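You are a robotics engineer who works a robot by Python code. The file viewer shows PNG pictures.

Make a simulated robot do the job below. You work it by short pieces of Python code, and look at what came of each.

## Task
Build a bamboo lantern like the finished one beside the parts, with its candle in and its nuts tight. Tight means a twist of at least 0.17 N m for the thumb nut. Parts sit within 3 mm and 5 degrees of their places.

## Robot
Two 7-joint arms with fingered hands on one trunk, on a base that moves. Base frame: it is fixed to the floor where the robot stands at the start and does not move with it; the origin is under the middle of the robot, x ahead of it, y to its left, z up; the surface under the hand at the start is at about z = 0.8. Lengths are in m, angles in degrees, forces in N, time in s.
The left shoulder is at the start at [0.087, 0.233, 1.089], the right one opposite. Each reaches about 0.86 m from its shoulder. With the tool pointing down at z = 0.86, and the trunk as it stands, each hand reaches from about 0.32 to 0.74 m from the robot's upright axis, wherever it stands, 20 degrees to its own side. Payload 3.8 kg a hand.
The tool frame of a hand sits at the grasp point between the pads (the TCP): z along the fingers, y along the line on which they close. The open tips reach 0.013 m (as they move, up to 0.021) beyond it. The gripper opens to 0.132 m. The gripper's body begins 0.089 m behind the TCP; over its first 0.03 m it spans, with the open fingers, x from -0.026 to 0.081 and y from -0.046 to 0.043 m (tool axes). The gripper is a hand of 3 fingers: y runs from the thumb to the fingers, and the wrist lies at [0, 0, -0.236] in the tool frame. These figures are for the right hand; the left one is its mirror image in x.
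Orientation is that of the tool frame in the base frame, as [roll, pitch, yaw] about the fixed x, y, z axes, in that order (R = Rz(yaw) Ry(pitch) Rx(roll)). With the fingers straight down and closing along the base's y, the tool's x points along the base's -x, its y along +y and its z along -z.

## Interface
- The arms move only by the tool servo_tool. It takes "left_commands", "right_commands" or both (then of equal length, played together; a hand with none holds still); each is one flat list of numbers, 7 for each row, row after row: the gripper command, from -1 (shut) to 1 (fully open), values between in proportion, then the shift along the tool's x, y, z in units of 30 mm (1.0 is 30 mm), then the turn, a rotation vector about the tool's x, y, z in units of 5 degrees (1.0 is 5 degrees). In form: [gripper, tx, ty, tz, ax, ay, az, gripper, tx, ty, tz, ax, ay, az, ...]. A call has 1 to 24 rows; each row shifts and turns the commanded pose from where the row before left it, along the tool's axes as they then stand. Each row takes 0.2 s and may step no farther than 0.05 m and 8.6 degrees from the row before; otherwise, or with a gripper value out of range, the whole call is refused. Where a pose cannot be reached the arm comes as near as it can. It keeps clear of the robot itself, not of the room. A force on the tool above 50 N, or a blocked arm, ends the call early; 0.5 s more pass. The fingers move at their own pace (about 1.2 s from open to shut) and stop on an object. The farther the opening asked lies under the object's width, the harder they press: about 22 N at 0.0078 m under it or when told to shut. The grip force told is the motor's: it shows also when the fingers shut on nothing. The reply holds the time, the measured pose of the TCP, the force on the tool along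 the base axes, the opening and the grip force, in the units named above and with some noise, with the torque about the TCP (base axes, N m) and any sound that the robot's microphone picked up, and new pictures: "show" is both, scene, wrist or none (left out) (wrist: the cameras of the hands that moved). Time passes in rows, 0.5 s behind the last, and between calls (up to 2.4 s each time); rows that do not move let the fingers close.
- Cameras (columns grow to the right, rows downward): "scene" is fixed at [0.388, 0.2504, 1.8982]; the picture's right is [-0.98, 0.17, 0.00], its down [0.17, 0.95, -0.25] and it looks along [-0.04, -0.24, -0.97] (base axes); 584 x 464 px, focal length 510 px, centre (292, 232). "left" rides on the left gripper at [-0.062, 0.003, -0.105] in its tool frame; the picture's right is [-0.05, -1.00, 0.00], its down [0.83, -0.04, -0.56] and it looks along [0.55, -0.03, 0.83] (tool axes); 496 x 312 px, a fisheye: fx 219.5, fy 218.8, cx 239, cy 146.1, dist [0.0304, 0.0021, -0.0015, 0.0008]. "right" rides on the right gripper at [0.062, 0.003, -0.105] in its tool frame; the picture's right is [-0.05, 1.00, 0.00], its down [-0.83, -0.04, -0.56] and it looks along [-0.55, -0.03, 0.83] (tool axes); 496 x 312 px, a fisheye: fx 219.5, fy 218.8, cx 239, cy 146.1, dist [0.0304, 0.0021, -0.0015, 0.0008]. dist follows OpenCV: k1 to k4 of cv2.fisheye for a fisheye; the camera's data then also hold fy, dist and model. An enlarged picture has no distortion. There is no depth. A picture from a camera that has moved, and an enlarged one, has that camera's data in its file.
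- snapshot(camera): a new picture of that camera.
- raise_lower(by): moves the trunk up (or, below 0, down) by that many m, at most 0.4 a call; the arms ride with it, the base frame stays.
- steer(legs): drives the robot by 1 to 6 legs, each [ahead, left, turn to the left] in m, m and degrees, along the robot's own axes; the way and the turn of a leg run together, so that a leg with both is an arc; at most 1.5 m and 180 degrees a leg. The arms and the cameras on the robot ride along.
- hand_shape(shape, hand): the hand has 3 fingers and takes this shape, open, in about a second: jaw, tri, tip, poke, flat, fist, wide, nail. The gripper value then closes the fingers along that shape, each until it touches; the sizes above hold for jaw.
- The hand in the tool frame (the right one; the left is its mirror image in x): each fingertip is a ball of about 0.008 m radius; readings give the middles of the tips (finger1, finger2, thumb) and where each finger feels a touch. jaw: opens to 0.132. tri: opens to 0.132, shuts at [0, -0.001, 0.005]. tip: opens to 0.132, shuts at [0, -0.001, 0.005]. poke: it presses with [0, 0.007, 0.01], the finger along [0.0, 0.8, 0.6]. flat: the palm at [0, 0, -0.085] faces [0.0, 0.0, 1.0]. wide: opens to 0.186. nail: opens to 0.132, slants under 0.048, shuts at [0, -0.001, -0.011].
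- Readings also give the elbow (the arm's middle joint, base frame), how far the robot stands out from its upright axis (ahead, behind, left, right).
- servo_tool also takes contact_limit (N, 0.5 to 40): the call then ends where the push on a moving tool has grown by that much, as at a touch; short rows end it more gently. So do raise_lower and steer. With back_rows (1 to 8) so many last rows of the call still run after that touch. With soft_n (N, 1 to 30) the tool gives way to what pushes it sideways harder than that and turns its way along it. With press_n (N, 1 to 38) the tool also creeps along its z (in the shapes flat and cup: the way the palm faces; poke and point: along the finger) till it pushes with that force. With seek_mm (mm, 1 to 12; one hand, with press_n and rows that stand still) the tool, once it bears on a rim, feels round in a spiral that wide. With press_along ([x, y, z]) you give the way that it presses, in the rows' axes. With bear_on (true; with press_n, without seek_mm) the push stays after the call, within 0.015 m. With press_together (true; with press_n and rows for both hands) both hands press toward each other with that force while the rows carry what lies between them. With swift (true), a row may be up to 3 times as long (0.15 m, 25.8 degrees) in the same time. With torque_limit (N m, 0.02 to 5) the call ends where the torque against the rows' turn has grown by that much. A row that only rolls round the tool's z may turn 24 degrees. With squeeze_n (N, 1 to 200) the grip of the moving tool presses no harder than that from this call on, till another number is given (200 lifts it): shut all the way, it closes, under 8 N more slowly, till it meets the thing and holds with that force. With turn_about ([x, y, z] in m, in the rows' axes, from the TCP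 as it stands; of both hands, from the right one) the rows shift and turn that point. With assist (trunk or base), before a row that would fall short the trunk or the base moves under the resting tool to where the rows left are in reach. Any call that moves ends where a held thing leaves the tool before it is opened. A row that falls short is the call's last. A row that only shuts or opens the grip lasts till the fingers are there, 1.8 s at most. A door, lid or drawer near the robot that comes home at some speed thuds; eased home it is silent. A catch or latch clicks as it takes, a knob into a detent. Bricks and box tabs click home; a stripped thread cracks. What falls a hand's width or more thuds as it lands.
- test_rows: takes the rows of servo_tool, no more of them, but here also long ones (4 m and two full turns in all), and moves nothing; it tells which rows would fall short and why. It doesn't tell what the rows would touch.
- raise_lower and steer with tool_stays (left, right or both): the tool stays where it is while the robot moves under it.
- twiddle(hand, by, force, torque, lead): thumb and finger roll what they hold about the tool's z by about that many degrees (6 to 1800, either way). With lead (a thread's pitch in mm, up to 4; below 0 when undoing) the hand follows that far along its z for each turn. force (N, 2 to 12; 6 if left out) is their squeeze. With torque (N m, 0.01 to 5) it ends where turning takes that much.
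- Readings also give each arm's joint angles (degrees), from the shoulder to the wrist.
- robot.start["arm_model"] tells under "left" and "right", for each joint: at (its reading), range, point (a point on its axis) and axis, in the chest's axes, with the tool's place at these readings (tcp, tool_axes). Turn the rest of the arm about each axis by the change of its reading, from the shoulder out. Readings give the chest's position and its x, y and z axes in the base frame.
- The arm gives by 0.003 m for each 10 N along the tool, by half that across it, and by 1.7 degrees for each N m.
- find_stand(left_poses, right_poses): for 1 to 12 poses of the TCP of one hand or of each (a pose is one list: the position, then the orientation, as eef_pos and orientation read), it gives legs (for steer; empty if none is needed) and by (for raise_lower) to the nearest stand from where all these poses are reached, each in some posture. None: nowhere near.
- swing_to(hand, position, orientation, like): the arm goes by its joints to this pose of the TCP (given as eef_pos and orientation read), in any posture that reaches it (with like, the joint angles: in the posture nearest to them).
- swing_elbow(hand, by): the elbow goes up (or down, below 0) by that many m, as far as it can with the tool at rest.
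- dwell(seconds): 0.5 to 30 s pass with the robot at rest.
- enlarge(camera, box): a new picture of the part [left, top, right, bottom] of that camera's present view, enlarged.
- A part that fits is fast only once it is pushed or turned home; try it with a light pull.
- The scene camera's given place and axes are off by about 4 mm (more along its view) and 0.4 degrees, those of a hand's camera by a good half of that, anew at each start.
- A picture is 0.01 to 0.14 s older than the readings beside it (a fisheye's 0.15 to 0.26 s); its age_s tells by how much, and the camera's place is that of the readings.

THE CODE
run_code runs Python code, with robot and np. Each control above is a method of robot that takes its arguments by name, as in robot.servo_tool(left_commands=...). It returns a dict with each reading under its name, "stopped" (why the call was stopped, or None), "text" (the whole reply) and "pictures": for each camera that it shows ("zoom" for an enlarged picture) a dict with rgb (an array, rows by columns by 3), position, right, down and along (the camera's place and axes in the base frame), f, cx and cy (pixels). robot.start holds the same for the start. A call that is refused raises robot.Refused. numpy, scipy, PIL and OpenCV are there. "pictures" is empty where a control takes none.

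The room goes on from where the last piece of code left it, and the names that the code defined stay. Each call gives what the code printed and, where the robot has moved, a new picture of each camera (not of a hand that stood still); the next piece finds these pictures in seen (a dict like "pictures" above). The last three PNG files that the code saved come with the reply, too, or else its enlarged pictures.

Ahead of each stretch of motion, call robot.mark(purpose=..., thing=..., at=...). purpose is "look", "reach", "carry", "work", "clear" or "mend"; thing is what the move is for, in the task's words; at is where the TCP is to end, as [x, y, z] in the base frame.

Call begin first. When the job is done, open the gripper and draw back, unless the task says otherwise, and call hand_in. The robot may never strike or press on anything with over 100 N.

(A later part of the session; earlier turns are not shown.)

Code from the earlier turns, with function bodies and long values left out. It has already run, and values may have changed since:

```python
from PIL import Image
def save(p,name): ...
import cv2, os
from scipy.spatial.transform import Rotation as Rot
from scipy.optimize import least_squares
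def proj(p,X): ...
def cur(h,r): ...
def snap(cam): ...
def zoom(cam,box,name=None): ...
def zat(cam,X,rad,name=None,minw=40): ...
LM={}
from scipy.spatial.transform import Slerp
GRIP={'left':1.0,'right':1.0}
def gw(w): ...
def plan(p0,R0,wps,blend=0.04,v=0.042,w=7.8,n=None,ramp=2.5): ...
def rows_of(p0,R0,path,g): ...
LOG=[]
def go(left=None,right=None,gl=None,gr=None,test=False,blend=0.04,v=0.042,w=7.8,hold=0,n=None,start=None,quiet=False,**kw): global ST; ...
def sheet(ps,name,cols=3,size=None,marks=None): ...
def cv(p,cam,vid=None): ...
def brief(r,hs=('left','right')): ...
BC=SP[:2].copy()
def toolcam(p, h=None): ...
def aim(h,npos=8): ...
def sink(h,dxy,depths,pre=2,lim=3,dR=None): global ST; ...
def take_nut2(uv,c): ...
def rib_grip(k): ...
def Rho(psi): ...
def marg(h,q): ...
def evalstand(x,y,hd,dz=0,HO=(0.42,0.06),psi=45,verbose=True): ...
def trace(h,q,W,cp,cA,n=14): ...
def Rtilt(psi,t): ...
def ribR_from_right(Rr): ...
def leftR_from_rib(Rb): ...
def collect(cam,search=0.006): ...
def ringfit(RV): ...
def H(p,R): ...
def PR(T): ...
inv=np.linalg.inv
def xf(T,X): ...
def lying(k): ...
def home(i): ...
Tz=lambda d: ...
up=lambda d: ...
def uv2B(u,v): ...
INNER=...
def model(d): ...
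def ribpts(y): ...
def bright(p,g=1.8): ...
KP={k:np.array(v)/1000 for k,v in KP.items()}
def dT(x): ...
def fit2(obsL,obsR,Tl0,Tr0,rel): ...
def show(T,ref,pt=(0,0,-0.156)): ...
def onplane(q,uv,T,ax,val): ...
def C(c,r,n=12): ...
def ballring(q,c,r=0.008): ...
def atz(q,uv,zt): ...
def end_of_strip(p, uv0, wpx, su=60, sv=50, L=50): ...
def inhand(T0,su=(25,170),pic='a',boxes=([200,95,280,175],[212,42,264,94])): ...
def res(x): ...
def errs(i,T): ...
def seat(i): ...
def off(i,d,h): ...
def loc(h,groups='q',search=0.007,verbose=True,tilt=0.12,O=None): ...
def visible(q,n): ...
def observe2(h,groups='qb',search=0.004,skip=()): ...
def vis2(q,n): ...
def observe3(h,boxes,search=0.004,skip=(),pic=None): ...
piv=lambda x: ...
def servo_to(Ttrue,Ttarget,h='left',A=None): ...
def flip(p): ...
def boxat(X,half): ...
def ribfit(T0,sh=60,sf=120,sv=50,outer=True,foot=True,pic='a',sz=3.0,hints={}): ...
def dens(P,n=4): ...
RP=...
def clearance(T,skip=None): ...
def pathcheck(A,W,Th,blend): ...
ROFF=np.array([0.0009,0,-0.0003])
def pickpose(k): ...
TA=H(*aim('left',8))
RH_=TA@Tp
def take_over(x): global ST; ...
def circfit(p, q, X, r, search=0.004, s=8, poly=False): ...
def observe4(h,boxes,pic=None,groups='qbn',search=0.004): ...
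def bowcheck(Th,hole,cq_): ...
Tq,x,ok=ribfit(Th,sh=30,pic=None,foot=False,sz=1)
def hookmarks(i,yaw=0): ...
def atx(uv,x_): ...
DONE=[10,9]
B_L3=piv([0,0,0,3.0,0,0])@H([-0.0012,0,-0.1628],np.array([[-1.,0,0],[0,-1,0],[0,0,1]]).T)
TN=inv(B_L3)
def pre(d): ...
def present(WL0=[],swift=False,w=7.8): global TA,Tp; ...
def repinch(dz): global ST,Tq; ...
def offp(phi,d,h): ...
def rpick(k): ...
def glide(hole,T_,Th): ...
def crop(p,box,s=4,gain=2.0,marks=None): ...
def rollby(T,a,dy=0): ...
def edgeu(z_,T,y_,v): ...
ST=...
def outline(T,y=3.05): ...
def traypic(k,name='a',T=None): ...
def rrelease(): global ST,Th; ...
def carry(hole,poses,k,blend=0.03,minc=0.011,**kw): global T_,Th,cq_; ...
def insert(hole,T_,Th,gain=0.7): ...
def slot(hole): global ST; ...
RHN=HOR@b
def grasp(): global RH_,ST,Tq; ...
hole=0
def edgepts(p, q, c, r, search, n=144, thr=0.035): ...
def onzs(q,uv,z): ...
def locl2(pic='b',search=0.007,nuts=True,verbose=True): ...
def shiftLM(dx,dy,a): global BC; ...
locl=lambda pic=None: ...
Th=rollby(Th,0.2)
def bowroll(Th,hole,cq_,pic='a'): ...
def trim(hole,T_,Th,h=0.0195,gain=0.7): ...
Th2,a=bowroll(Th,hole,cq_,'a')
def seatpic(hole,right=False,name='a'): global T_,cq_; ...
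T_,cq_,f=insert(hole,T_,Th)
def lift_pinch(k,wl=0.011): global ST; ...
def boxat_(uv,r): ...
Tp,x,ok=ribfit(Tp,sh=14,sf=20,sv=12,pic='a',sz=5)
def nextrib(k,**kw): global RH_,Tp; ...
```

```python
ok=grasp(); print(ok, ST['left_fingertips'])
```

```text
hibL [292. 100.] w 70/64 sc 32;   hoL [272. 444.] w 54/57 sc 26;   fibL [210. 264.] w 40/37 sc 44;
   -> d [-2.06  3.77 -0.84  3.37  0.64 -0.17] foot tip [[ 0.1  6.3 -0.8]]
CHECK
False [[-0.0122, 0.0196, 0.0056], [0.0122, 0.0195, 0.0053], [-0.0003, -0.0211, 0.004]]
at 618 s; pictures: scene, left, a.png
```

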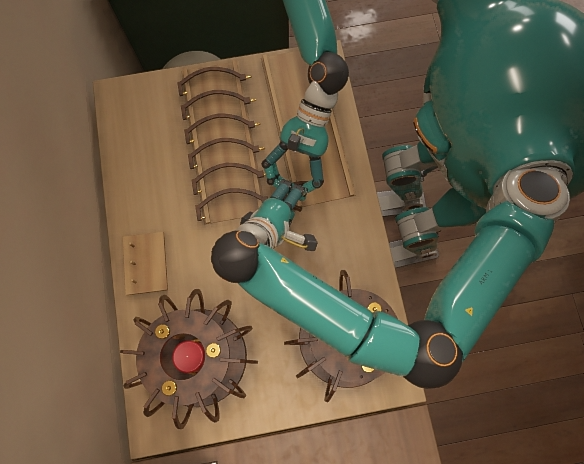

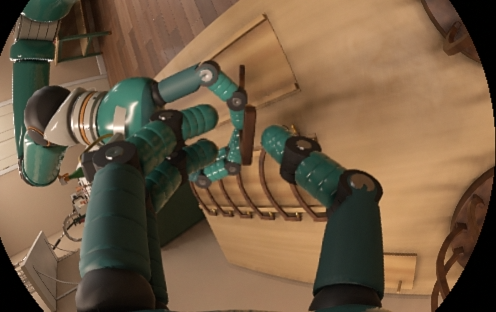

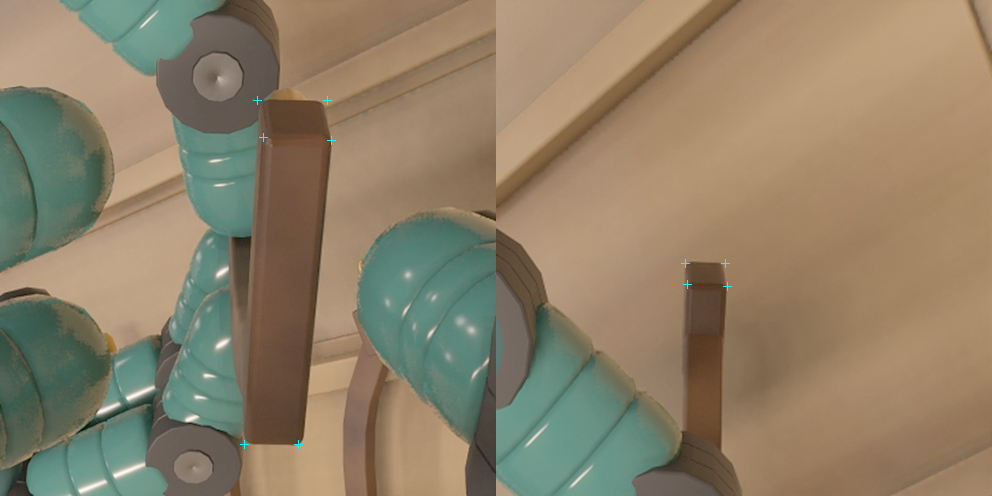

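```python
brief(ST); print(ST['right_fingertips'])
Tq2,x,ok=ribfit(Tq,sh=40,sv=15,sf=80,pic='a'); print(ok)
print(np.degrees(Rot.from_matrix(inv(RH_@B_L3)[:3,:3]@cur('left',ST)[1]).as_rotvec()))
```

```text
L [0.3447, -0.018, 1.0227] [140.3, 4.7, -35.0] F [-0.35, 0.07, -0.39] T [0.01, 0.02, 0.02] w 0.0247 gf 0.1 q [119, 72, -75, 86, -37, 95, 103]
R [0.349, -0.0685, 0.95] [-179.8, -51.9, 54.7] F [-0.5, -0.23, -0.2] T [0.02, -0.02, -0.01] w 0.0039 gf 9.0 q [123, 53, -87, 126, -131, 46, -22]
   ! None ['right_touch: [[0.0106, 0.003, -0.0107], [-0.0103, 0.0033, -0.0115], [-0.0016, -0.004, -0.0112]]']
[[0.0115, 0.0094, -0.0103], [-0.011, 0.0079, -0.0109], [-0.0002, -0.0129, -0.0123]]
   hibL [257.  76.] w 69/63 sc 33;   hoL [240. 422.] w 60/57 sc 39;   fibL [248. 262.] w 40/37 sc 44;
   -> d [ 0.25  0.18 -0.5   0.08  0.02 -0.59] foot tip [[-0.3  0.1 -0.5]]
True
[-0.1195  0.2085  0.17  ]
at 618 s; pictures: a.png
```

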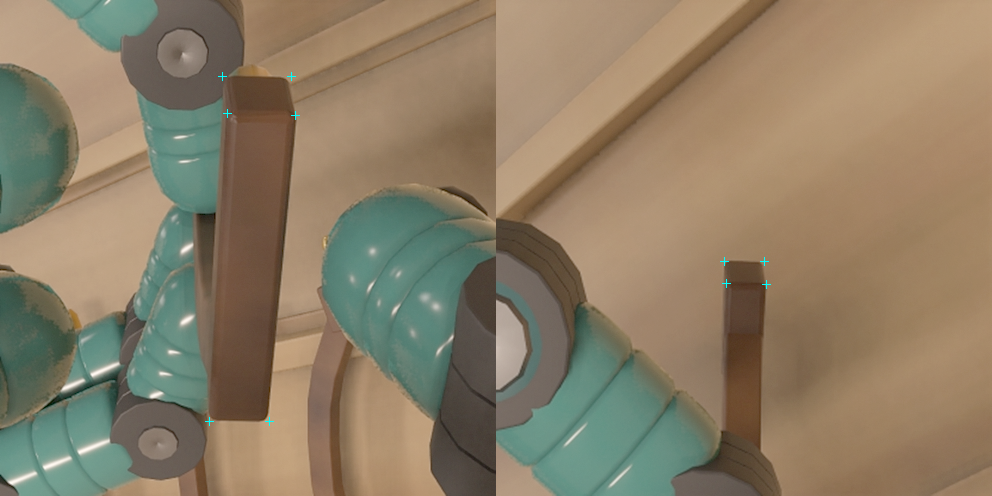

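```python
def finish(x,roll=0):
    global ST,Tq
    d=TN[:3,:3]@((np.array(x[:3])+[0,0,1.2])*[0.8,0.8,0.7]); a=TN[:3,:3]@[roll/5,0,0]
    ST=robot.servo_tool(left_commands=[gw(0.020),d[0]/30,d[1]/30,d[2]/30,*map(float,a)]+[gw(0.016),0,0,0,0,0,0]+[gw(0.011),0,0,0,0,0,0]+[-1,0,0,0,0,0,0],squeeze_n=10); GRIP['left']=-1; LOG.append(ST['text']); brief(ST,['left'])
    Tq,x,ok=ribfit(TN,sh=30,pic='a',sz=2)
    return ok and ST['left_finger_force']>7 and -3.2<x[2]<0.8
ok=finish([-1.9,3.9,-1.2],roll=2.0); print(ok,ST['left_fingertips'])
```

```text
L [0.3468, -0.0181, 1.0215] [138.5, 4.9, -35.2] F [-0.01, -0.08, -0.26] T [0.01, -0.01, 0.01] w 0.0055 gf 6.9 q [118, 72, -75, 85, -36, 95, 102]
   ! None ['left_touch: [[-0.0111, -0.0001, 0.0041], -, [-0.0001, -0.0047, 0.0044]]', 'right_touch: [[0.0104, 0.0028, -0.0103], [-0.0103, 0.0032, -0.011], [0.0006, -0.005, -0.0121]]']
   hibL [253.  64.] w 67/64 sc 36;   hoL [228. 420.] w 61/57 sc 32;   fibL [247. 264.] w 39/37 sc 44;
   -> d [ 1.35 -0.55 -1.21 -0.43 -0.53  0.24] foot tip [[ 0.2 -0.7 -1.3]]
False [[-0.0114, 0.0076, 0.006], [0.012, 0.0125, 0.0046], [-0.0001, -0.0149, 0.0047]]
at 620 s; pictures: scene, left, a.png
```

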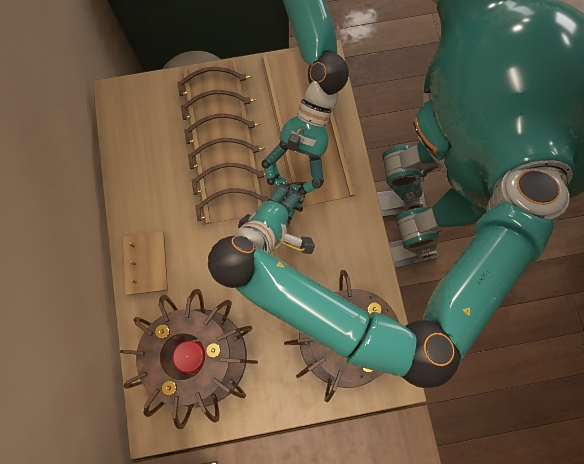

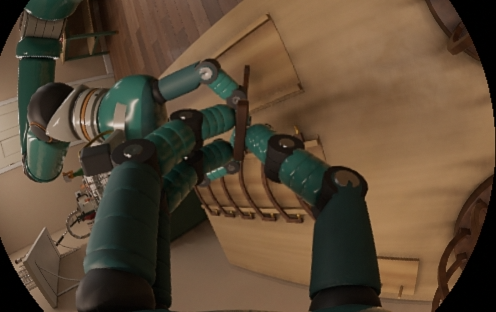

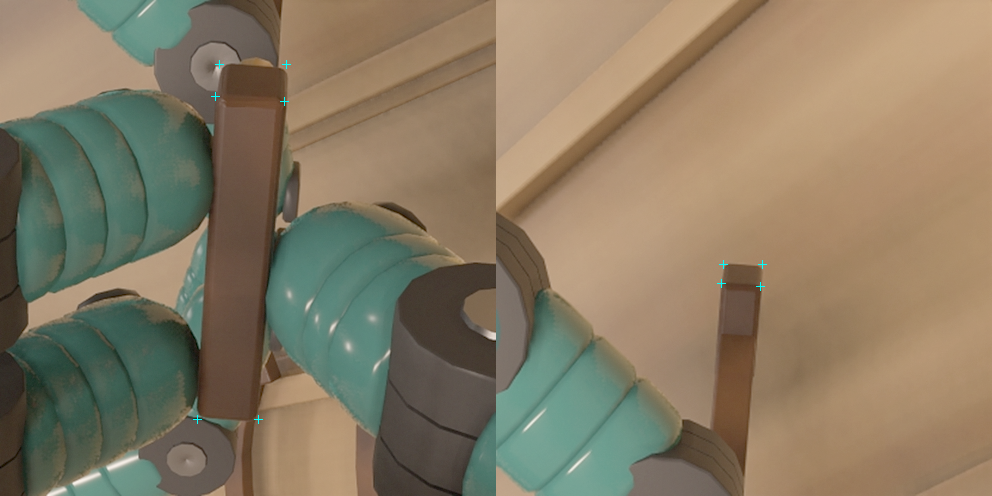

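```python
ST=robot.dwell(seconds=0.5); brief(ST); print(ST['left_fingertips'])
Tq,x,ok=ribfit(TN,sh=30,pic='a',sz=2); print(ok)
```

```text
L [0.3468, -0.0183, 1.0214] [138.5, 4.9, -35.2] F [-0.29, -0.31, -0.2] T [-0.04, -0.03, 0.01] w 0.0039 gf 10.2 q [118, 72, -75, 85, -36, 95, 102]
R [0.349, -0.0684, 0.9501] [-179.8, -51.9, 54.7] F [0.5, 0.42, -0.07] T [0.02, -0.01, 0.0] w 0.0039 gf 9.0 q [123, 53, -87, 126, -131, 46, -22]
   ! None ['left_touch: [[-0.0112, 0.0014, 0.0045], [0.0119, 0.003, 0.0042], [-0.0006, -0.0041, 0.0042]]', 'right_touch: [[0.0113, 0.0029, -0.0108], [-0.0102, 0.0036, -0.0113], [-0.0007, -0.0041, -0.0119]]']
[[-0.0117, 0.0087, 0.0043], [0.0133, 0.0087, 0.0055], [-0.0006, -0.0104, 0.0041]]
   hibL [256.  68.] w 67/64 sc 36;   hoL [228. 424.] w 57/57 sc 29;   fibL [251. 264.] w 40/37 sc 44;
   -> d [ 1.3  -0.39 -2.   -0.63 -0.37  0.6 ] foot tip [[-0.2 -1.4 -2.1]]
True
at 621 s; pictures: scene, a.png
```

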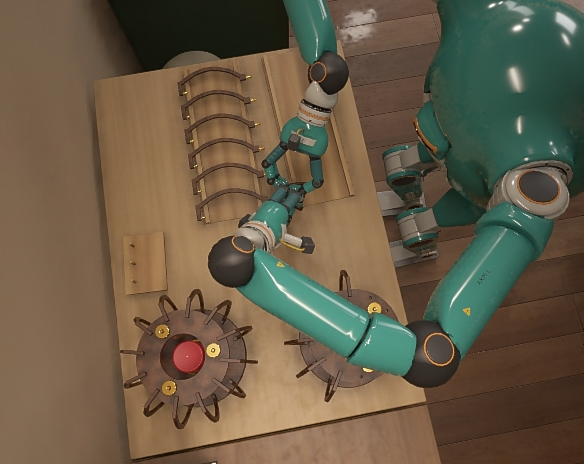

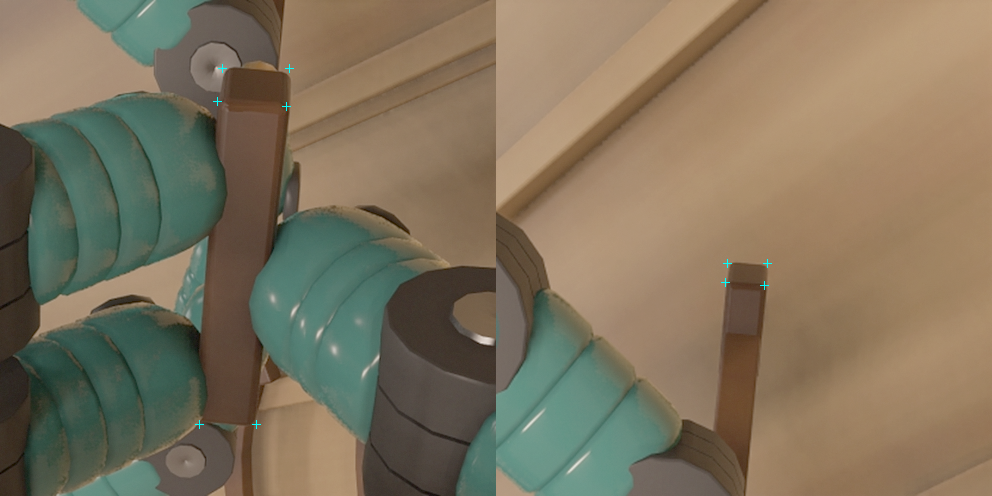

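```python
def handpts(h):
    s=1 if h=='right' else -1
    P=[[x_,y_,z_,r_] for x_,sg in ((0.012,1),(-0.012,1),(0,-1)) for y_,z_,r_ in ((sg*0.021,-0.011 if s>0 else 0.005,0.008),(sg*0.045,-0.022 if s>0 else -0.015,0.012),(sg*0.055,-0.05,0.014),(sg*0.04,-0.085,0.015))]
    P+=[[0,0,-0.12,0.046],[0,0,-0.17,0.04],[0,0,-0.236,0.05],[s*0.062,0,-0.115,0.025]]
    return np.array(P)
def duocheck(AL,WL,AR,WR,blend,ribL=None,ribR=None,v=0.042,w=7.8):
    N=max(len(plan(*AL,WL,blend,v,w)),len(plan(*AR,WR,blend,v,w)))*2
    pl=plan(*AL,WL,blend,v,w,n=N,ramp=5); pr=plan(*AR,WR,blend,v,w,n=N,ramp=5); hl,hr=handpts('left'),handpts('right'); out={'hands':[],'rib':[]}
    for (p1,R1,_),(p2,R2,_) in zip(pl,pr):
        TL,TR=H(p1,R1),H(p2,R2); XL=xf(TL,hl[:,:3]); XR=xf(TR,hr[:,:3])
        out['hands'].append((np.linalg.norm(XL[:,None]-XR[None],axis=2)-hl[:,3:]-hr[:,3]).min())
        if ribL is not None: out['rib'].append((np.linalg.norm(xf(TL@ribL,RP)[:,None]-XR[None],axis=2)-hr[:,3]-0.004).min())
        if ribR is not None: out['rib'].append((np.linalg.norm(xf(TR@ribR,RP)[:,None]-XL[None],axis=2)-hl[:,3]-0.004).min())
    print('  duo',{k:(np.array(x_[::2])*1000).round().astype(int).tolist() for k,x_ in out.items()}); return min(min(x_) for x_ in out.values())
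hole=11
print(rrelease())
AL=aim('left',4); AR=aim('right',4); W=[PR(T@inv(Th)) for T in [offp(-40,0.085,0.03),off(11,0.036,0.026)]]
pathcheck(AL,W,Th,0.03)
pk=pickpose(0); WR=[PR(up(0.06)@pk),PR(up(0.03)@pk)]
duocheck(AL,W,AR,WR,0.03,ribL=Th)
mid=(AR[0]+[0.02,-0.06,0.0],Slerp([0,1],Rot.from_matrix([AR[1],pk[:3,:3]]))(0.35).as_matrix())
duocheck(AL,W,AR,[mid]+WR,0.03,ribL=Th)
go(left=W,right=[mid]+WR+[PR(pk)],test=True,blend=0.03,start={'left':AL,'right':AR})
```

```text
L [0.3468, -0.0181, 1.0214] [138.5, 4.9, -35.2] F [0.8, -0.6, -0.1] T [0.0, -0.02, 0.01] w 0.0034 gf 10.5 q [118, 72, -75, 85, -36, 95, 102]
   ! None ['left_touch: [[-0.0111, 0.0017, 0.0064], [0.0118, 0.0027, 0.0045], [-0.0006, -0.0046, 0.0035]]']
   hibL [253.  68.] w 66/64 sc 36;   hoL [230. 424.] w 56/57 sc 37;   fibL [275. 266.] w 41/37 sc 40;
   -> d [ 1.26 -0.4  -1.74 -2.07 -0.48 -0.65] foot tip [[ 0.1 -5.7 -2.2]]
True
  clear mm {'ring': 28, 'base': 26, 'core': 36, 'model': 62, 'table': 12, 'ribs': 47}
  duo {'hands': [64, 68, 74, 82, 89, 97, 108, 123, 139, 155, 173, 193, 203], 'rib': [34, 36, 44, 56, 67, 81, 98, 114, 130, 144, 170, 196, 210]}
  duo {'hands': [65, 73, 87, 104, 119, 122, 125, 133, 146, 160, 177, 194, 203], 'rib': [36, 47, 71, 101, 123, 131, 136, 144, 150, 155, 174, 196, 210]}
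14 rows: ['every row is in reach']
at 623 s; pictures: scene, right, a.png
```

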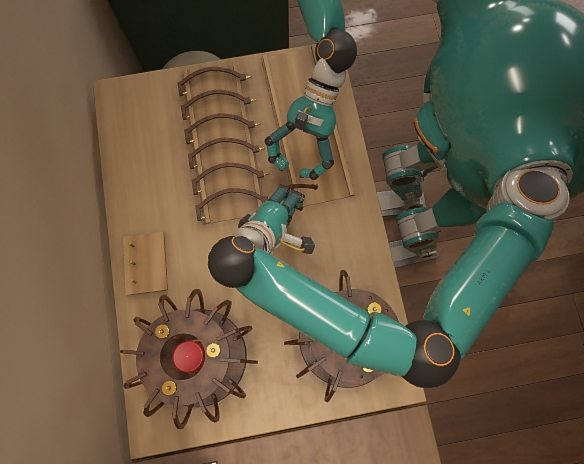

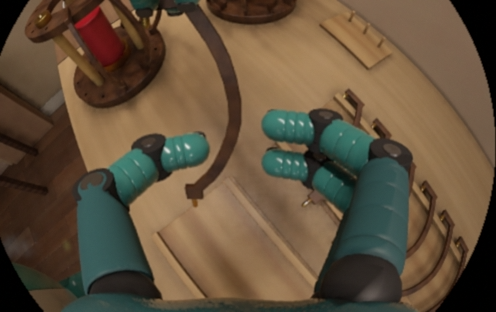

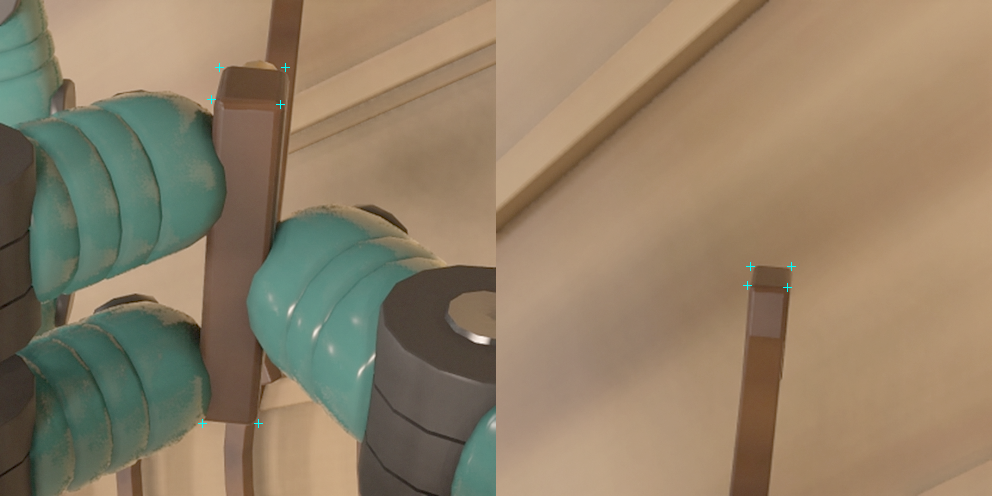

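```python
robot.mark(purpose='carry',thing='rib',at=[float(c) for c in W[-1][0]])
go(left=W,right=WR,gr=gw(0.024),blend=0.03,start={'left':AL,'right':AR},hold=2)
Th,x,ok=ribfit(TN,sh=30,sz=2); print(ok)
T_,cq_,n=locl(); errs(hole,T_@Th)
def traypic(k,name='a',T=None):
    T=H(ROFF,np.eye(3))@lying(k) if T is None else T
    p0=cv(snap('right'),'right'); M=np.vstack([outline(T),xf(T,[KP[n] for n in ('hibR','hitR','hotR','hp','fp')])])
    ps=[zoom('right',boxat_(proj(p0,xf(T,[X])) [0],r)) for X,r in (([0,0,-0.152],48),([-0.038,0,-0.0845],45),([0,0,0],36))]
    sheet([bright(p,1.5) for p in ps],name,marks=[proj(cv(p,'right'),M) for p in ps])
traypic(0,'b')
```

```text
L [0.3793, 0.156, 1.0081] [174.9, 0.1, -34.9] F [-0.42, 0.38, 0.22] T [0.02, 0.01, -0.01] w 0.0048 gf 9.9 q [122, 87, -77, 94, -68, 100, 93]
R [0.4709, -0.1384, 0.8366] [-179.9, 0.1, -0.3] F [0.19, 0.04, -0.01] T [-0.02, -0.02, -0.02] w 0.0245 gf 0.1 q [122, 25, -92, 57, -76, 80, -34]
   ! None ['left_touch: [[-0.011, 0.0025, 0.0042], [0.0122, 0.0021, 0.0043], [-0.0004, -0.0041, 0.0039]]']
   err left [-0.6  1.1 -1.3] [-0.26 -0.15 -0.18] rows 15
   err right [0.9 1.2 1.4] [ 0.1  0.1 -0.3] rows 15
   hibL [261.  70.] w 69/64 sc 42;   hoL [238. 424.] w 53/57 sc 34;   fibL [257. 254.] w 39/37 sc 44;
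   -> d [ 1.1   0.37 -1.58 -0.67  0.19 -0.23] foot tip [[-1.7 -2.3 -1.7]]
True
  loc2 {'n2': [0.01, -0.29], 'q0': [-0.1, 0.07]} edge 86/87 mean 0.01 sd 0.08 corr [ 1.03 -0.41 -1.54 -0.    0.02  0.  ]
  foot tip - hole (inward,tang,down) [-34.31  -2.56  -8.85]  hook tip - hole [-35.7    1.65 -13.63]
Traceback (most recent call last):
  File "code297", line 10, in <module>
    traypic(0,'b')
    ~~~~~~~^^^^^^^
  File "code297", line 8, in traypic
    ps=[zoom('right',boxat_(proj(p0,xf(T,[X])) [0],r)) for X,r in (([0,0,-0.152],48),([-0.038,0,-0.0845],45),([0,0,0],36))]
        ~~~~^^^^^^^^^^^^^^^^^^^^^^^^^^^^^^^^^^^^^^^^^^
  File "code21", line 13, in zoom
    r=robot.enlarge(camera=cam,box=[int(round(b)) for b in box]); p=dict(r['pictures']['zoom']); p['cam']=cam
Refused: -32 is not a number from 0 to 312
at 626 s; pictures: scene, right, left, a.png
```

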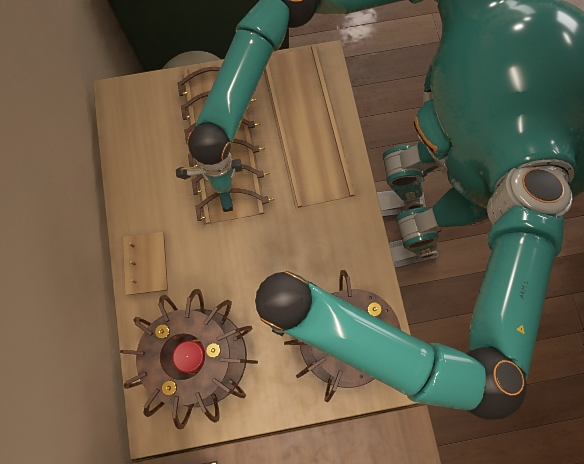

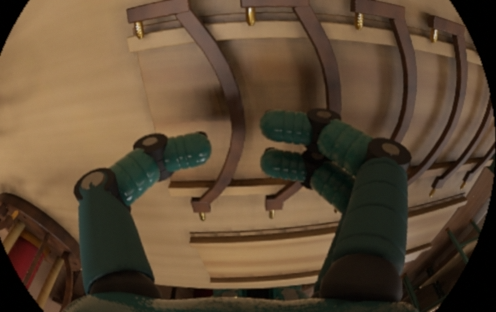

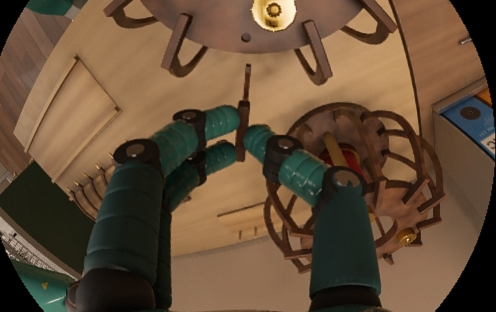

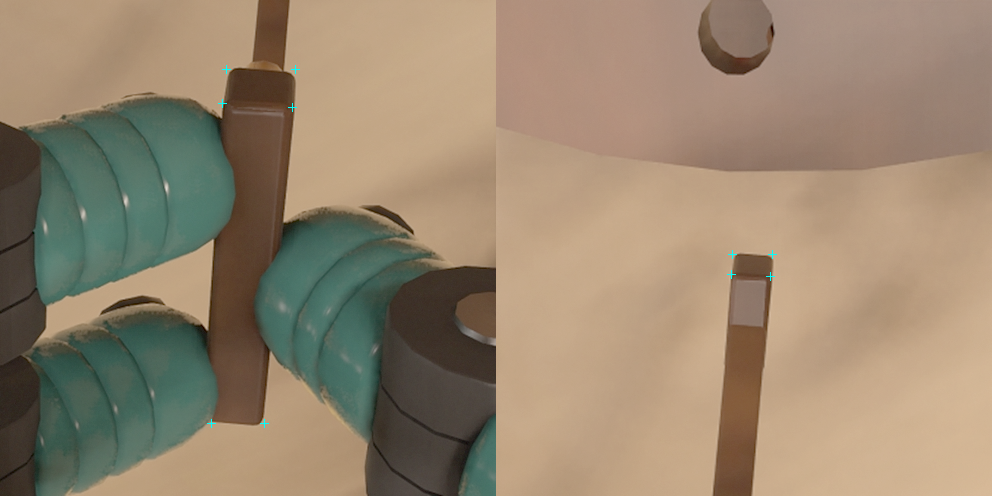

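```python
def boxat_(uv,r): return [max(0,uv[0]-r),max(0,uv[1]-r),min(496,uv[0]+r),min(312,uv[1]+r)]
traypic(0,'b')
```

```text
at 626 s; pictures: b.png
```

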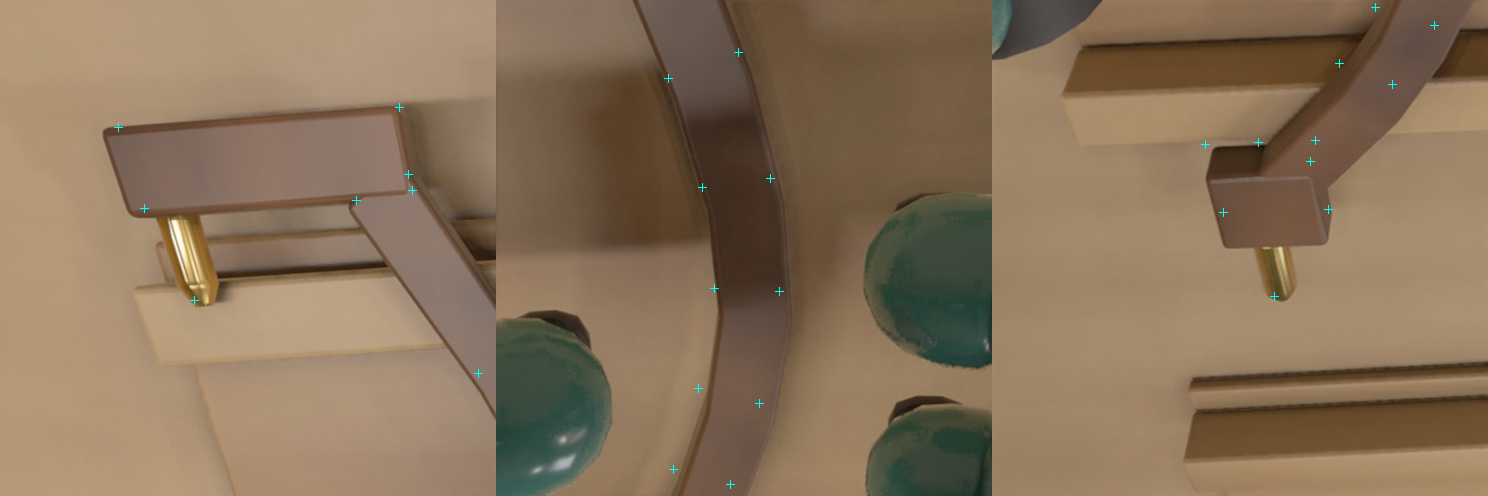

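```python
def glide(hole,T_,Th,right=None):
    A=H(*aim('left',8)); W=[PR(servo_to(T_,off(hole,0,h_)@inv(Th),A=A)[1]) for h_ in (0.026,0.0205)]
    robot.mark(purpose='carry',thing='rib',at=[float(c) for c in (seat(hole)@inv(Th))[:3,3]])
    st={'left':PR(A)}
    if right: st['right']=aim('right',4)
    go(left=W,right=right,start=st,v=0.011,blend=0.005,hold=2)
def over(hole,right=None,roll=0.2):
    global Th,Th2,T_,cq_
    Th=rollby(Th,roll); glide(hole,T_,Th,right)
    T_,cq_,n=locl(); errs(hole,T_@Th); Th2,a=bowroll(Th,hole,cq_,'a'); return errs(hole,T_@Th2),a
over(hole,right=[PR(pickpose(0))])
```

```text
L [0.3489, 0.1739, 1.0078] [176.6, -0.2, -34.3] F [-0.14, 0.28, -0.12] T [0.01, 0.0, -0.02] w 0.0048 gf 9.5 q [121, 94, -76, 102, -68, 99, 94]
R [0.4708, -0.1384, 0.8058] [-180.0, 0.0, -0.2] F [0.05, -0.5, -0.32] T [0.01, 0.01, 0.0] w 0.0245 gf 0.2 q [119, 24, -93, 57, -77, 77, -34]
   ! None ['left_touch: [[-0.0108, 0.002, 0.0036], [0.0121, 0.002, 0.0044], [0.0007, -0.0035, 0.004]]']
   err left [-0.   0.6  1.9] [-0.14  0.03 -0.03] rows 8
   err right [0.8 1.2 0.6] [ 0.   -0.   -0.19] rows 8
  loc2 {'q9': [0.64, 0.12], 'q0': [-0.1, 0.09], 'n2': [-0.27, -0.53]} edge 95/97 mean 0.02 sd 0.07 corr [ 1.53 -1.12 -2.11  0.02  0.02  0.08]
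  foot tip - hole (inward,tang,down) [-0.63 -0.18 -8.05]  hook tip - hole [ -1.14  -0.18 -12.8 ]
  bow edge 246 209 side -3.05 grad -0.005 lens 225 268 pred 228 roll -1.09 False
  foot tip - hole (inward,tang,down) [-0.63 -0.18 -8.05]  hook tip - hole [ -1.14  -0.18 -12.8 ]
at 628 s; pictures: scene, right, left, a.png
```

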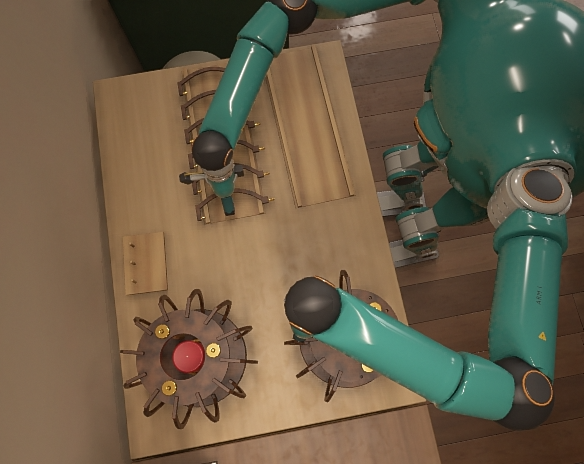

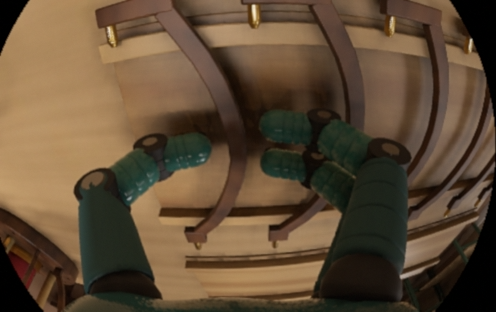

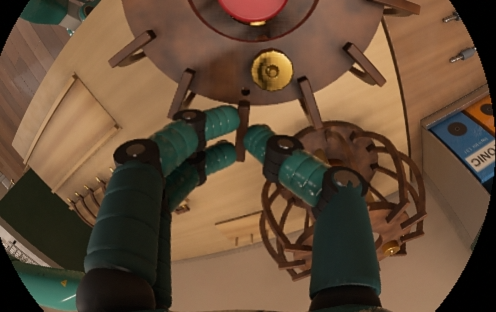

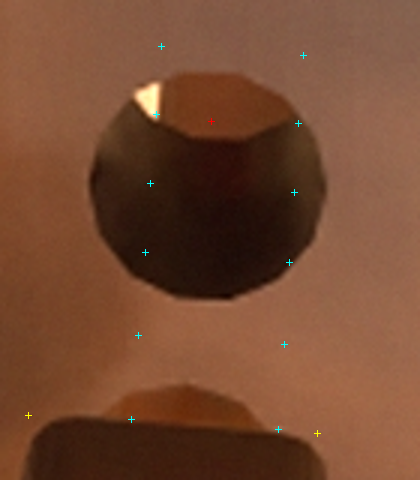

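```python
T_,cq_,f=insert(hole,T_,Th)
if f[2]>0.009 and not ST['stopped']: slot(hole)
else: seatpic(hole)
```

```text
nail gap 19.1 to seat 23.1
  aim [0.3491 0.1732 1.0057]
L [0.348, 0.1744, 0.9988] [176.6, -0.2, -34.3] F [-0.1, -0.4, 1.2] T [0.0, 0.0, 0.03] w 0.0035 gf 10.2 q [120, 94, -76, 103, -68, 98, 94]
   ! stopped in row 5 (left hand): the force on the tool changed by as much as was asked; the commanded pose now lies on the row's line, as far along as the tool got ['left_touch: [[-0.0114, 0.0016, 0.0052], [0.0103, 0.0024, 0.0035], [0.0, -0.0036, 0.0041]]', "stopped in row 5 (left hand): the force on the tool changed by as much as was asked; the commanded pose now lies on the row's line, as far along as the tool got"]
   [[-0.0116, 0.0083, 0.0049], [0.0116, 0.008, 0.0039], [0.0, -0.0103, 0.0037]]
  loc2 {'q9': [0.64, 0.12], 'q0': [-0.1, 0.09], 'n2': [-0.27, -0.49]} edge 77/79 mean 0.03 sd 0.11 corr [ 0.42 -2.09 -1.56  0.03  0.03  0.12]
  foot tip - hole (inward,tang,down) [0.22 0.24 0.89]  hook tip - hole [-0.26  0.36 -3.86]
at 629 s; pictures: scene, left, a.png
```

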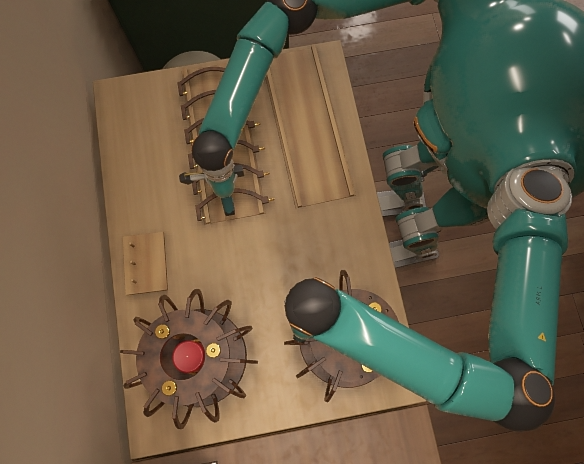

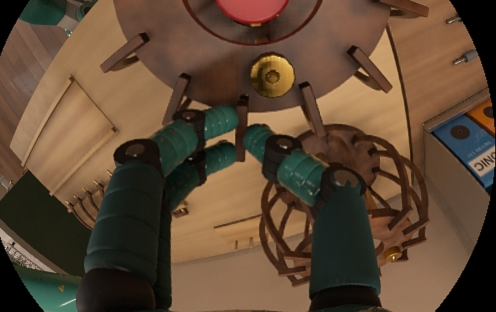

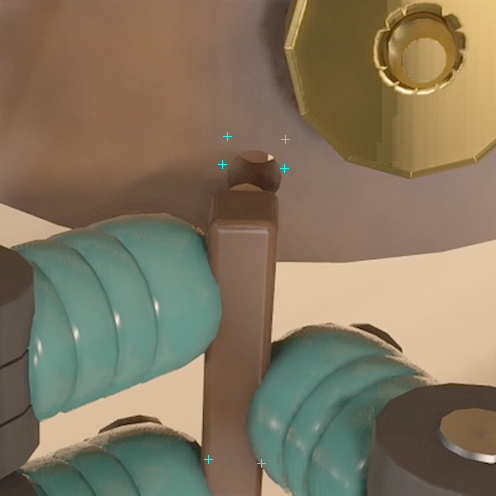

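```python
Th2,a=bowroll(Th,hole,cq_,'a')
pr=snap('right'); uv=proj(cv(pr,'right'),LM['b11'])[0]; print(uv)
zr=zoom('right',boxat_(uv,20)); zr2=zoom('right',boxat_(uv,55))
M=np.vstack([C(LM['b11'],0.00295)[::4],xf(T_@Th,[KP['fp'],KP['fibL'],KP['fibR'],KP['fobL']])])
sheet([bright(zr,2.5),bright(zr2,2.5)],'b',marks=[proj(cv(zr,'right'),M),None])
```

```text
bow edge 287 216 side 3.05 grad 0.045 lens 249 290 pred 259 roll 1.20 False
[ 13.2167 234.5518]
at 629 s; pictures: a.png, b.png
```

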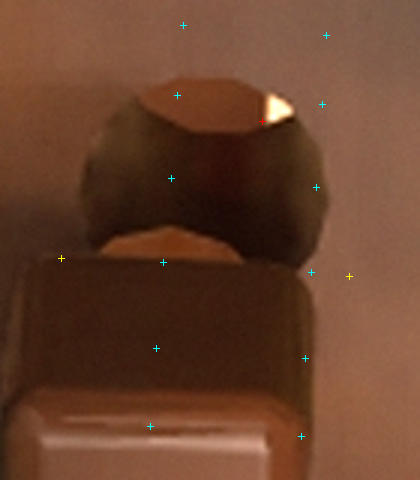

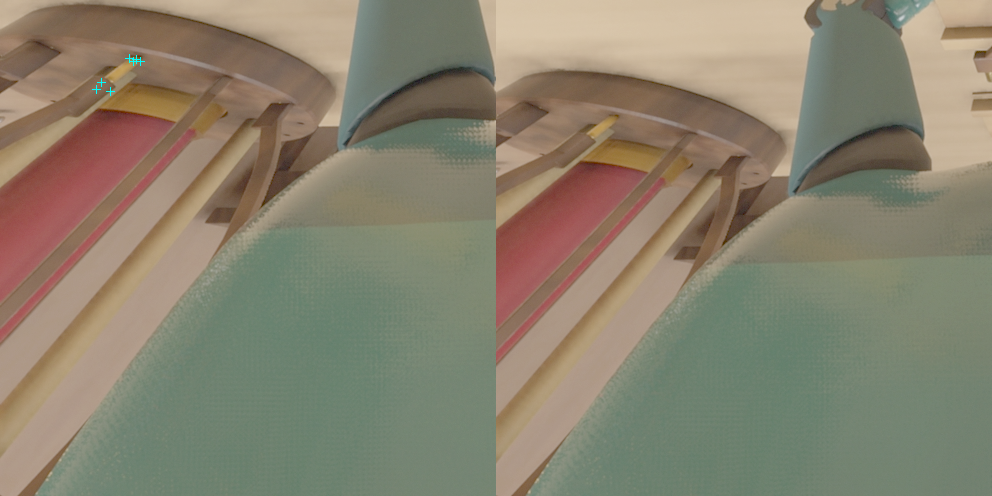

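```python
ims=[]
for bx in ([3,224,23,244],[0,220,30,250]):
    acc=[]
    for _ in range(3):
        zr=zoom('right',bx); acc.append(np.asarray(zr['rgb']).astype(float))
    zr['rgb']=np.mean(acc,0); u,v=proj(cv(zr,'right'),LM['b11'])[0]; print(zr['f'],u,v)
    ims.append(crop(zr,(int(u-60),int(v-45),int(u+50),int(v+55)),s=6,gain=2.2))
S=Image.new('RGB',(1320,600)); S.paste(ims[0],(0,0)); S.paste(ims[1],(660,0)); S.save('a.png')
q=cv(zr,'right'); Rb=home(11)[:3,:3]
for d in np.eye(3): print(proj(q,[LM['b11']+Rb@d*0.001])[0]-[u,v])
```

```text
1253.1 272.90555786446475 239.76804553975876
301.4 137.87138707234033 49.29897767591038
[0.4698 0.6546]
[-2.189  -0.3976]
[ 2.2973 -1.8025]
at 629 s; pictures: a.png
```

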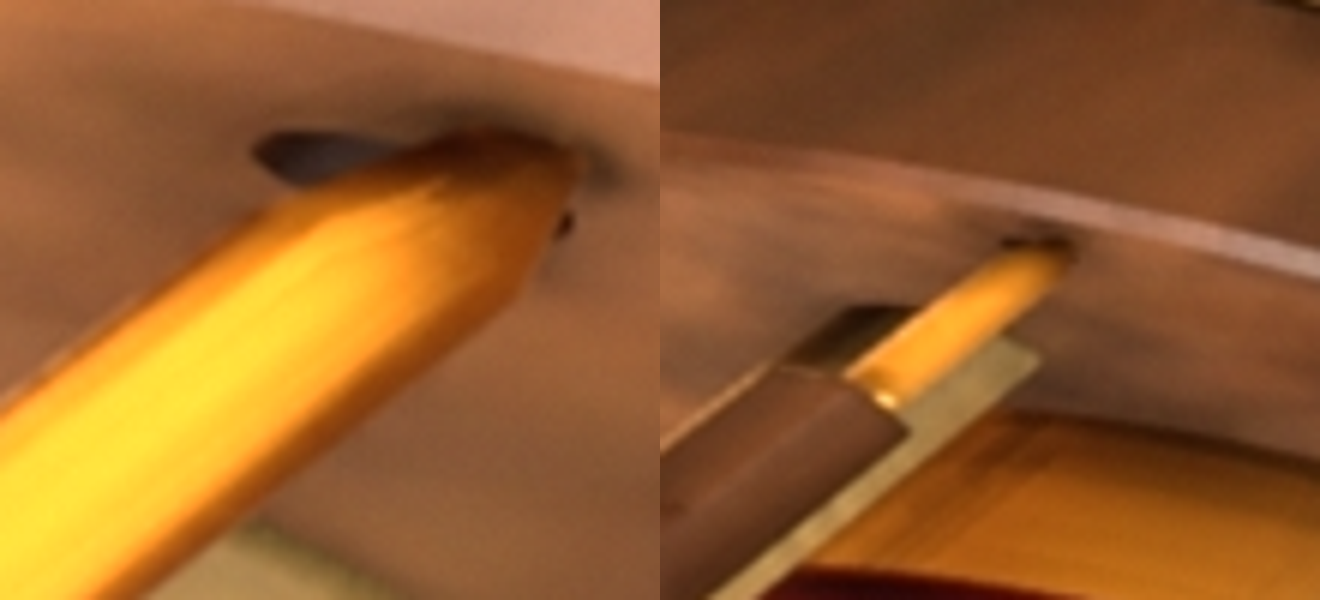

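```python
zr=zoom('right',[3,224,23,244]); q=cv(zr,'right'); u,v=proj(q,LM['b11'])[0]; o=np.array([int(u-60),int(v-45)])
Xh=onzs(q,o+np.array([[413,187]])/6,0.8224)[0]; Xt=onzs(q,o+np.array([[535,146]])/6,0.8224)[0]
print(Xh,LM['b11'],Rb.T@(Xt-Xh)*1000)
for d in np.eye(3): print((proj(q,[LM['b11']+Rb@d*0.001])[0]-[u,v])*6)
print((proj(q,C(Xh,0.00295))[::3]-o)*6)
# scene view of the same
zs=zat('scene',LM['b11']+[0.01,-0.007,0.03],0.05); save(bright(zs,1.5),'b.png')
Tq,x,ok=ribfit(Th,sh=25,sv=10,sz=2,foot=False,pic='a')
```

```text
[0.3522 0.1702 0.8224] [0.3479 0.1759 0.8224] [-4.303  -3.1136  0.    ]
[11.7182 16.3287]
[-54.6066  -9.919 ]
[ 57.3063 -44.9633]
[[291.842  128.5129]
 [297.5794 189.9328]
 [532.0039 244.4472]
 [528.5428 184.064 ]]
   hibL [252.  74.] w 66/65 sc 24;   hoL [239. 432.] w 54/58 sc 34;
   -> d [ 0.37 -0.31 -0.66  0.35 -0.78 -1.47] foot tip [[ 2.   1.3 -0.6]]
at 629 s; pictures: b.png, a.png
```

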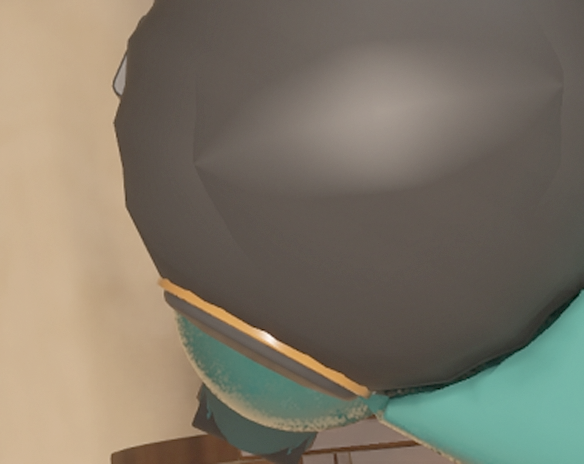

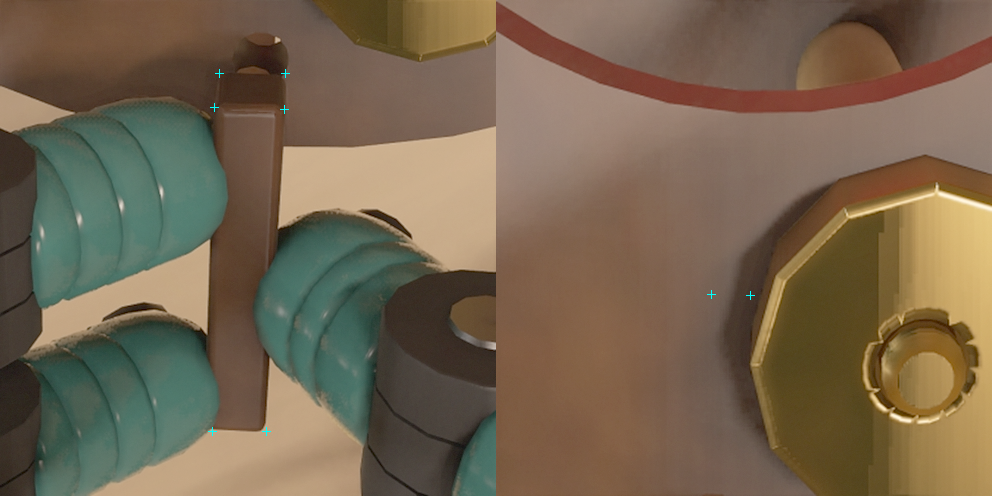

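```python
robot.mark(purpose='mend',thing='rib',at=[0.348,0.1744,1.003])
sink('left',[0,0],[-2,-4,-4,-4],pre=0,lim=8)
T_,cq_,n=locl(); errs(hole,T_@Th); Th2,a=bowroll(Th,hole,cq_,'b')
def pinpic(hole,name='a'):
    uv=proj(cv(snap('right'),'right'),LM['b%d'%hole])[0]; bx=boxat_(uv.round(),10); zr=zoom('right',bx); q=cv(zr,'right'); u,v=proj(q,LM['b%d'%hole])[0]
    crop(zr,(int(u-90),int(v-35),int(u+50),int(v+95)),s=6,gain=2.2).save(name+'.png'); Rb=home(hole)[:3,:3]
    print([((proj(q,[LM['b%d'%hole]+Rb@d*0.001])[0]-[u,v])*6).round(1) for d in np.eye(3)])
pinpic(hole)
```

```text
aim [0.3486 0.1737 0.9988]
L [0.3487, 0.1734, 1.0027] [176.6, -0.2, -34.3] F [0.02, 0.52, -0.11] T [-0.01, -0.03, -0.03] w 0.0032 gf 9.6 q [121, 94, -76, 102, -68, 98, 94]
   ! None ['left_touch: [[-0.0124, 0.0019, 0.0046], [0.0116, 0.0023, 0.0039], [-0.0003, -0.004, 0.0036]]']
  loc2 {'q9': [0.72, 0.1], 'q0': [-0.04, 0.05], 'n2': [-0.25, -0.51]} edge 84/91 mean 0.04 sd 0.08 corr [ 0.41 -0.26 -1.04  0.02  0.02  0.02]
  foot tip - hole (inward,tang,down) [-0.13  0.06 -2.48]  hook tip - hole [-0.49  0.13 -7.22]
  bow edge 238 224 side 3.05 grad 0.001 lens 227 269 pred 234 roll 2.62 False
[array([2.9, 4.1]), array([-13.6,  -2.5]), array([ 14.2, -11.2])]
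at 630 s; pictures: scene, left, b.png, a.png
```

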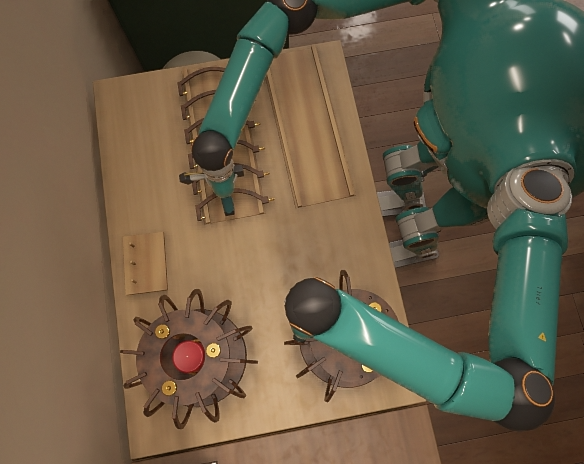

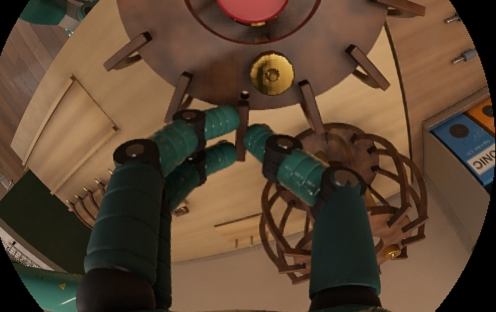

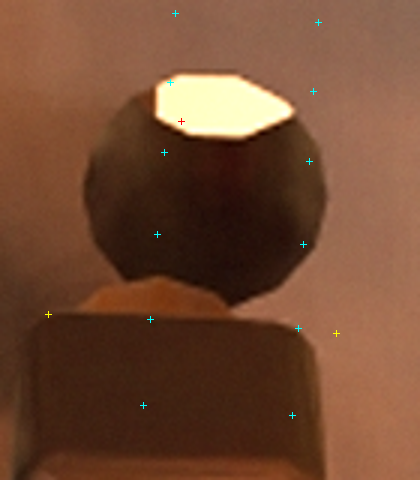

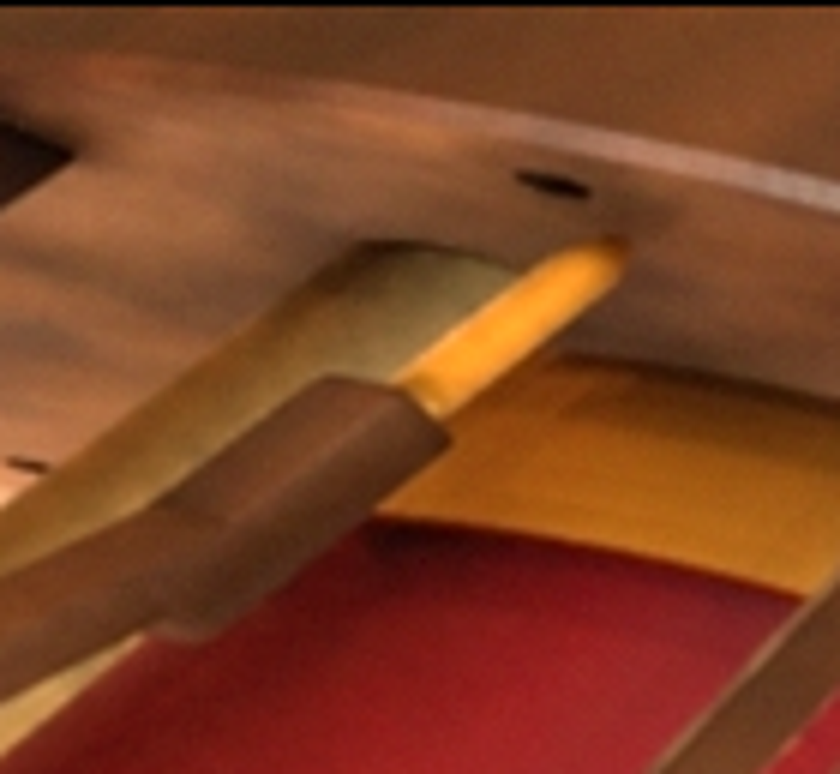

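```python
def bowroll(Th,hole,cq_,pic='a',amax=4.5):
    qh=LM['q%d'%((hole+1)%12)]; z_=zat('left',qh,0.004,minw=24); q=cq_(z_)
    m=np.ones(z_['rgb'].shape[:2],np.uint8)
    for dz in (0,-0.0095):
        m1=np.zeros_like(m); cv2.fillPoly(m1,[proj(q,C(qh+[0,0,dz],0.0029)).round().astype(np.int32)],1); m&=m1
    g=cv2.GaussianBlur(np.log(np.asarray(z_['rgb']).astype(np.float32).sum(2)+30),(0,0),0.9); gx=cv2.Sobel(g,cv2.CV_32F,1,0)/8; gy=cv2.Sobel(g,cv2.CV_32F,0,1)/8
    gx=gx*m*(np.abs(gy)<0.3*np.abs(gx)); vs,us=np.nonzero(m)
    if len(vs)<20: print('  no lens'); return Th,None
    pr=gx.sum(0); u=int(np.abs(pr).argmax()); v=int(round(np.average(np.arange(len(gx)),weights=np.abs(gx[:,u])+1e-9))); y_=-3.05 if pr[u]<0 else 3.05
    a=least_squares(lambda a:[edgeu(z_,rollby(Th,a[0]),y_,v+0.5)-(u+0.5)],[0.0]).x[0]; ok=abs(pr[u])>0.9 and abs(a)<amax
    T=rollby(Th,a); print('  bow edge',u,v,'side',y_,'grad %.3f'%pr[u],'lens',us.min(),us.max(),'pred %.0f'%edgeu(z_,Th,y_,v+0.5),'roll %.2f'%a,ok)
    if pic:
        pin=np.array([[a_,y,b_] for y in (-3.05,3.05) for a_,b_ in dens(np.array(INNER[:6]),3)])/1000; u0=int(us.mean()); v0=int(vs.mean())
        crop(z_,(u0-70,v0-40,u0+70,v0+120),s=3,marks=[((0,255,255),proj(toolcam(z_),xf(Th,pin))),((255,0,0),[(u+0.5,v+0.5)]),((255,255,0),proj(toolcam(z_),xf(Th,[KP['hibL'],KP['hibR']])))]).save(pic+'.png')
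    return (T,a) if ok else (Th,None)
Th1=Th@H([0,0,-0.156],np.eye(3))@dT([0.2,-0.3,-0.5,2.5,0,-1.0])@H([0,0,0.156],np.eye(3))
T_,cq_,n=locl(); Th2,a=bowroll(Th1,hole,cq_,'b'); errs(hole,T_@Th2)
Mh=xf(Th2,[KP[n] for n in ('hibL','hibR','hitL','hitR','hoL','hoR')]); zh=zoom('left',boxat(Mh,42)); sheet([bright(zh)],'c',marks=[proj(toolcam(zh),Mh)])
pinpic(hole)
```

```text
loc2 {'q9': [0.72, 0.09], 'q0': [-0.04, 0.05], 'n2': [-0.25, -0.51]} edge 84/91 mean 0.04 sd 0.08 corr [ 0.41 -0.26 -1.04  0.02  0.02  0.02]
  bow edge 229 218 side 3.05 grad 2.680 lens 218 278 pred 241 roll 0.69 True
  foot tip - hole (inward,tang,down) [-0.04 -9.76 -3.23]  hook tip - hole [-0.31 -1.21 -7.74]
[array([2.9, 4.1]), array([-13.6,  -2.5]), array([ 14.2, -11.2])]
at 630 s; pictures: b.png, c.png, a.png
```

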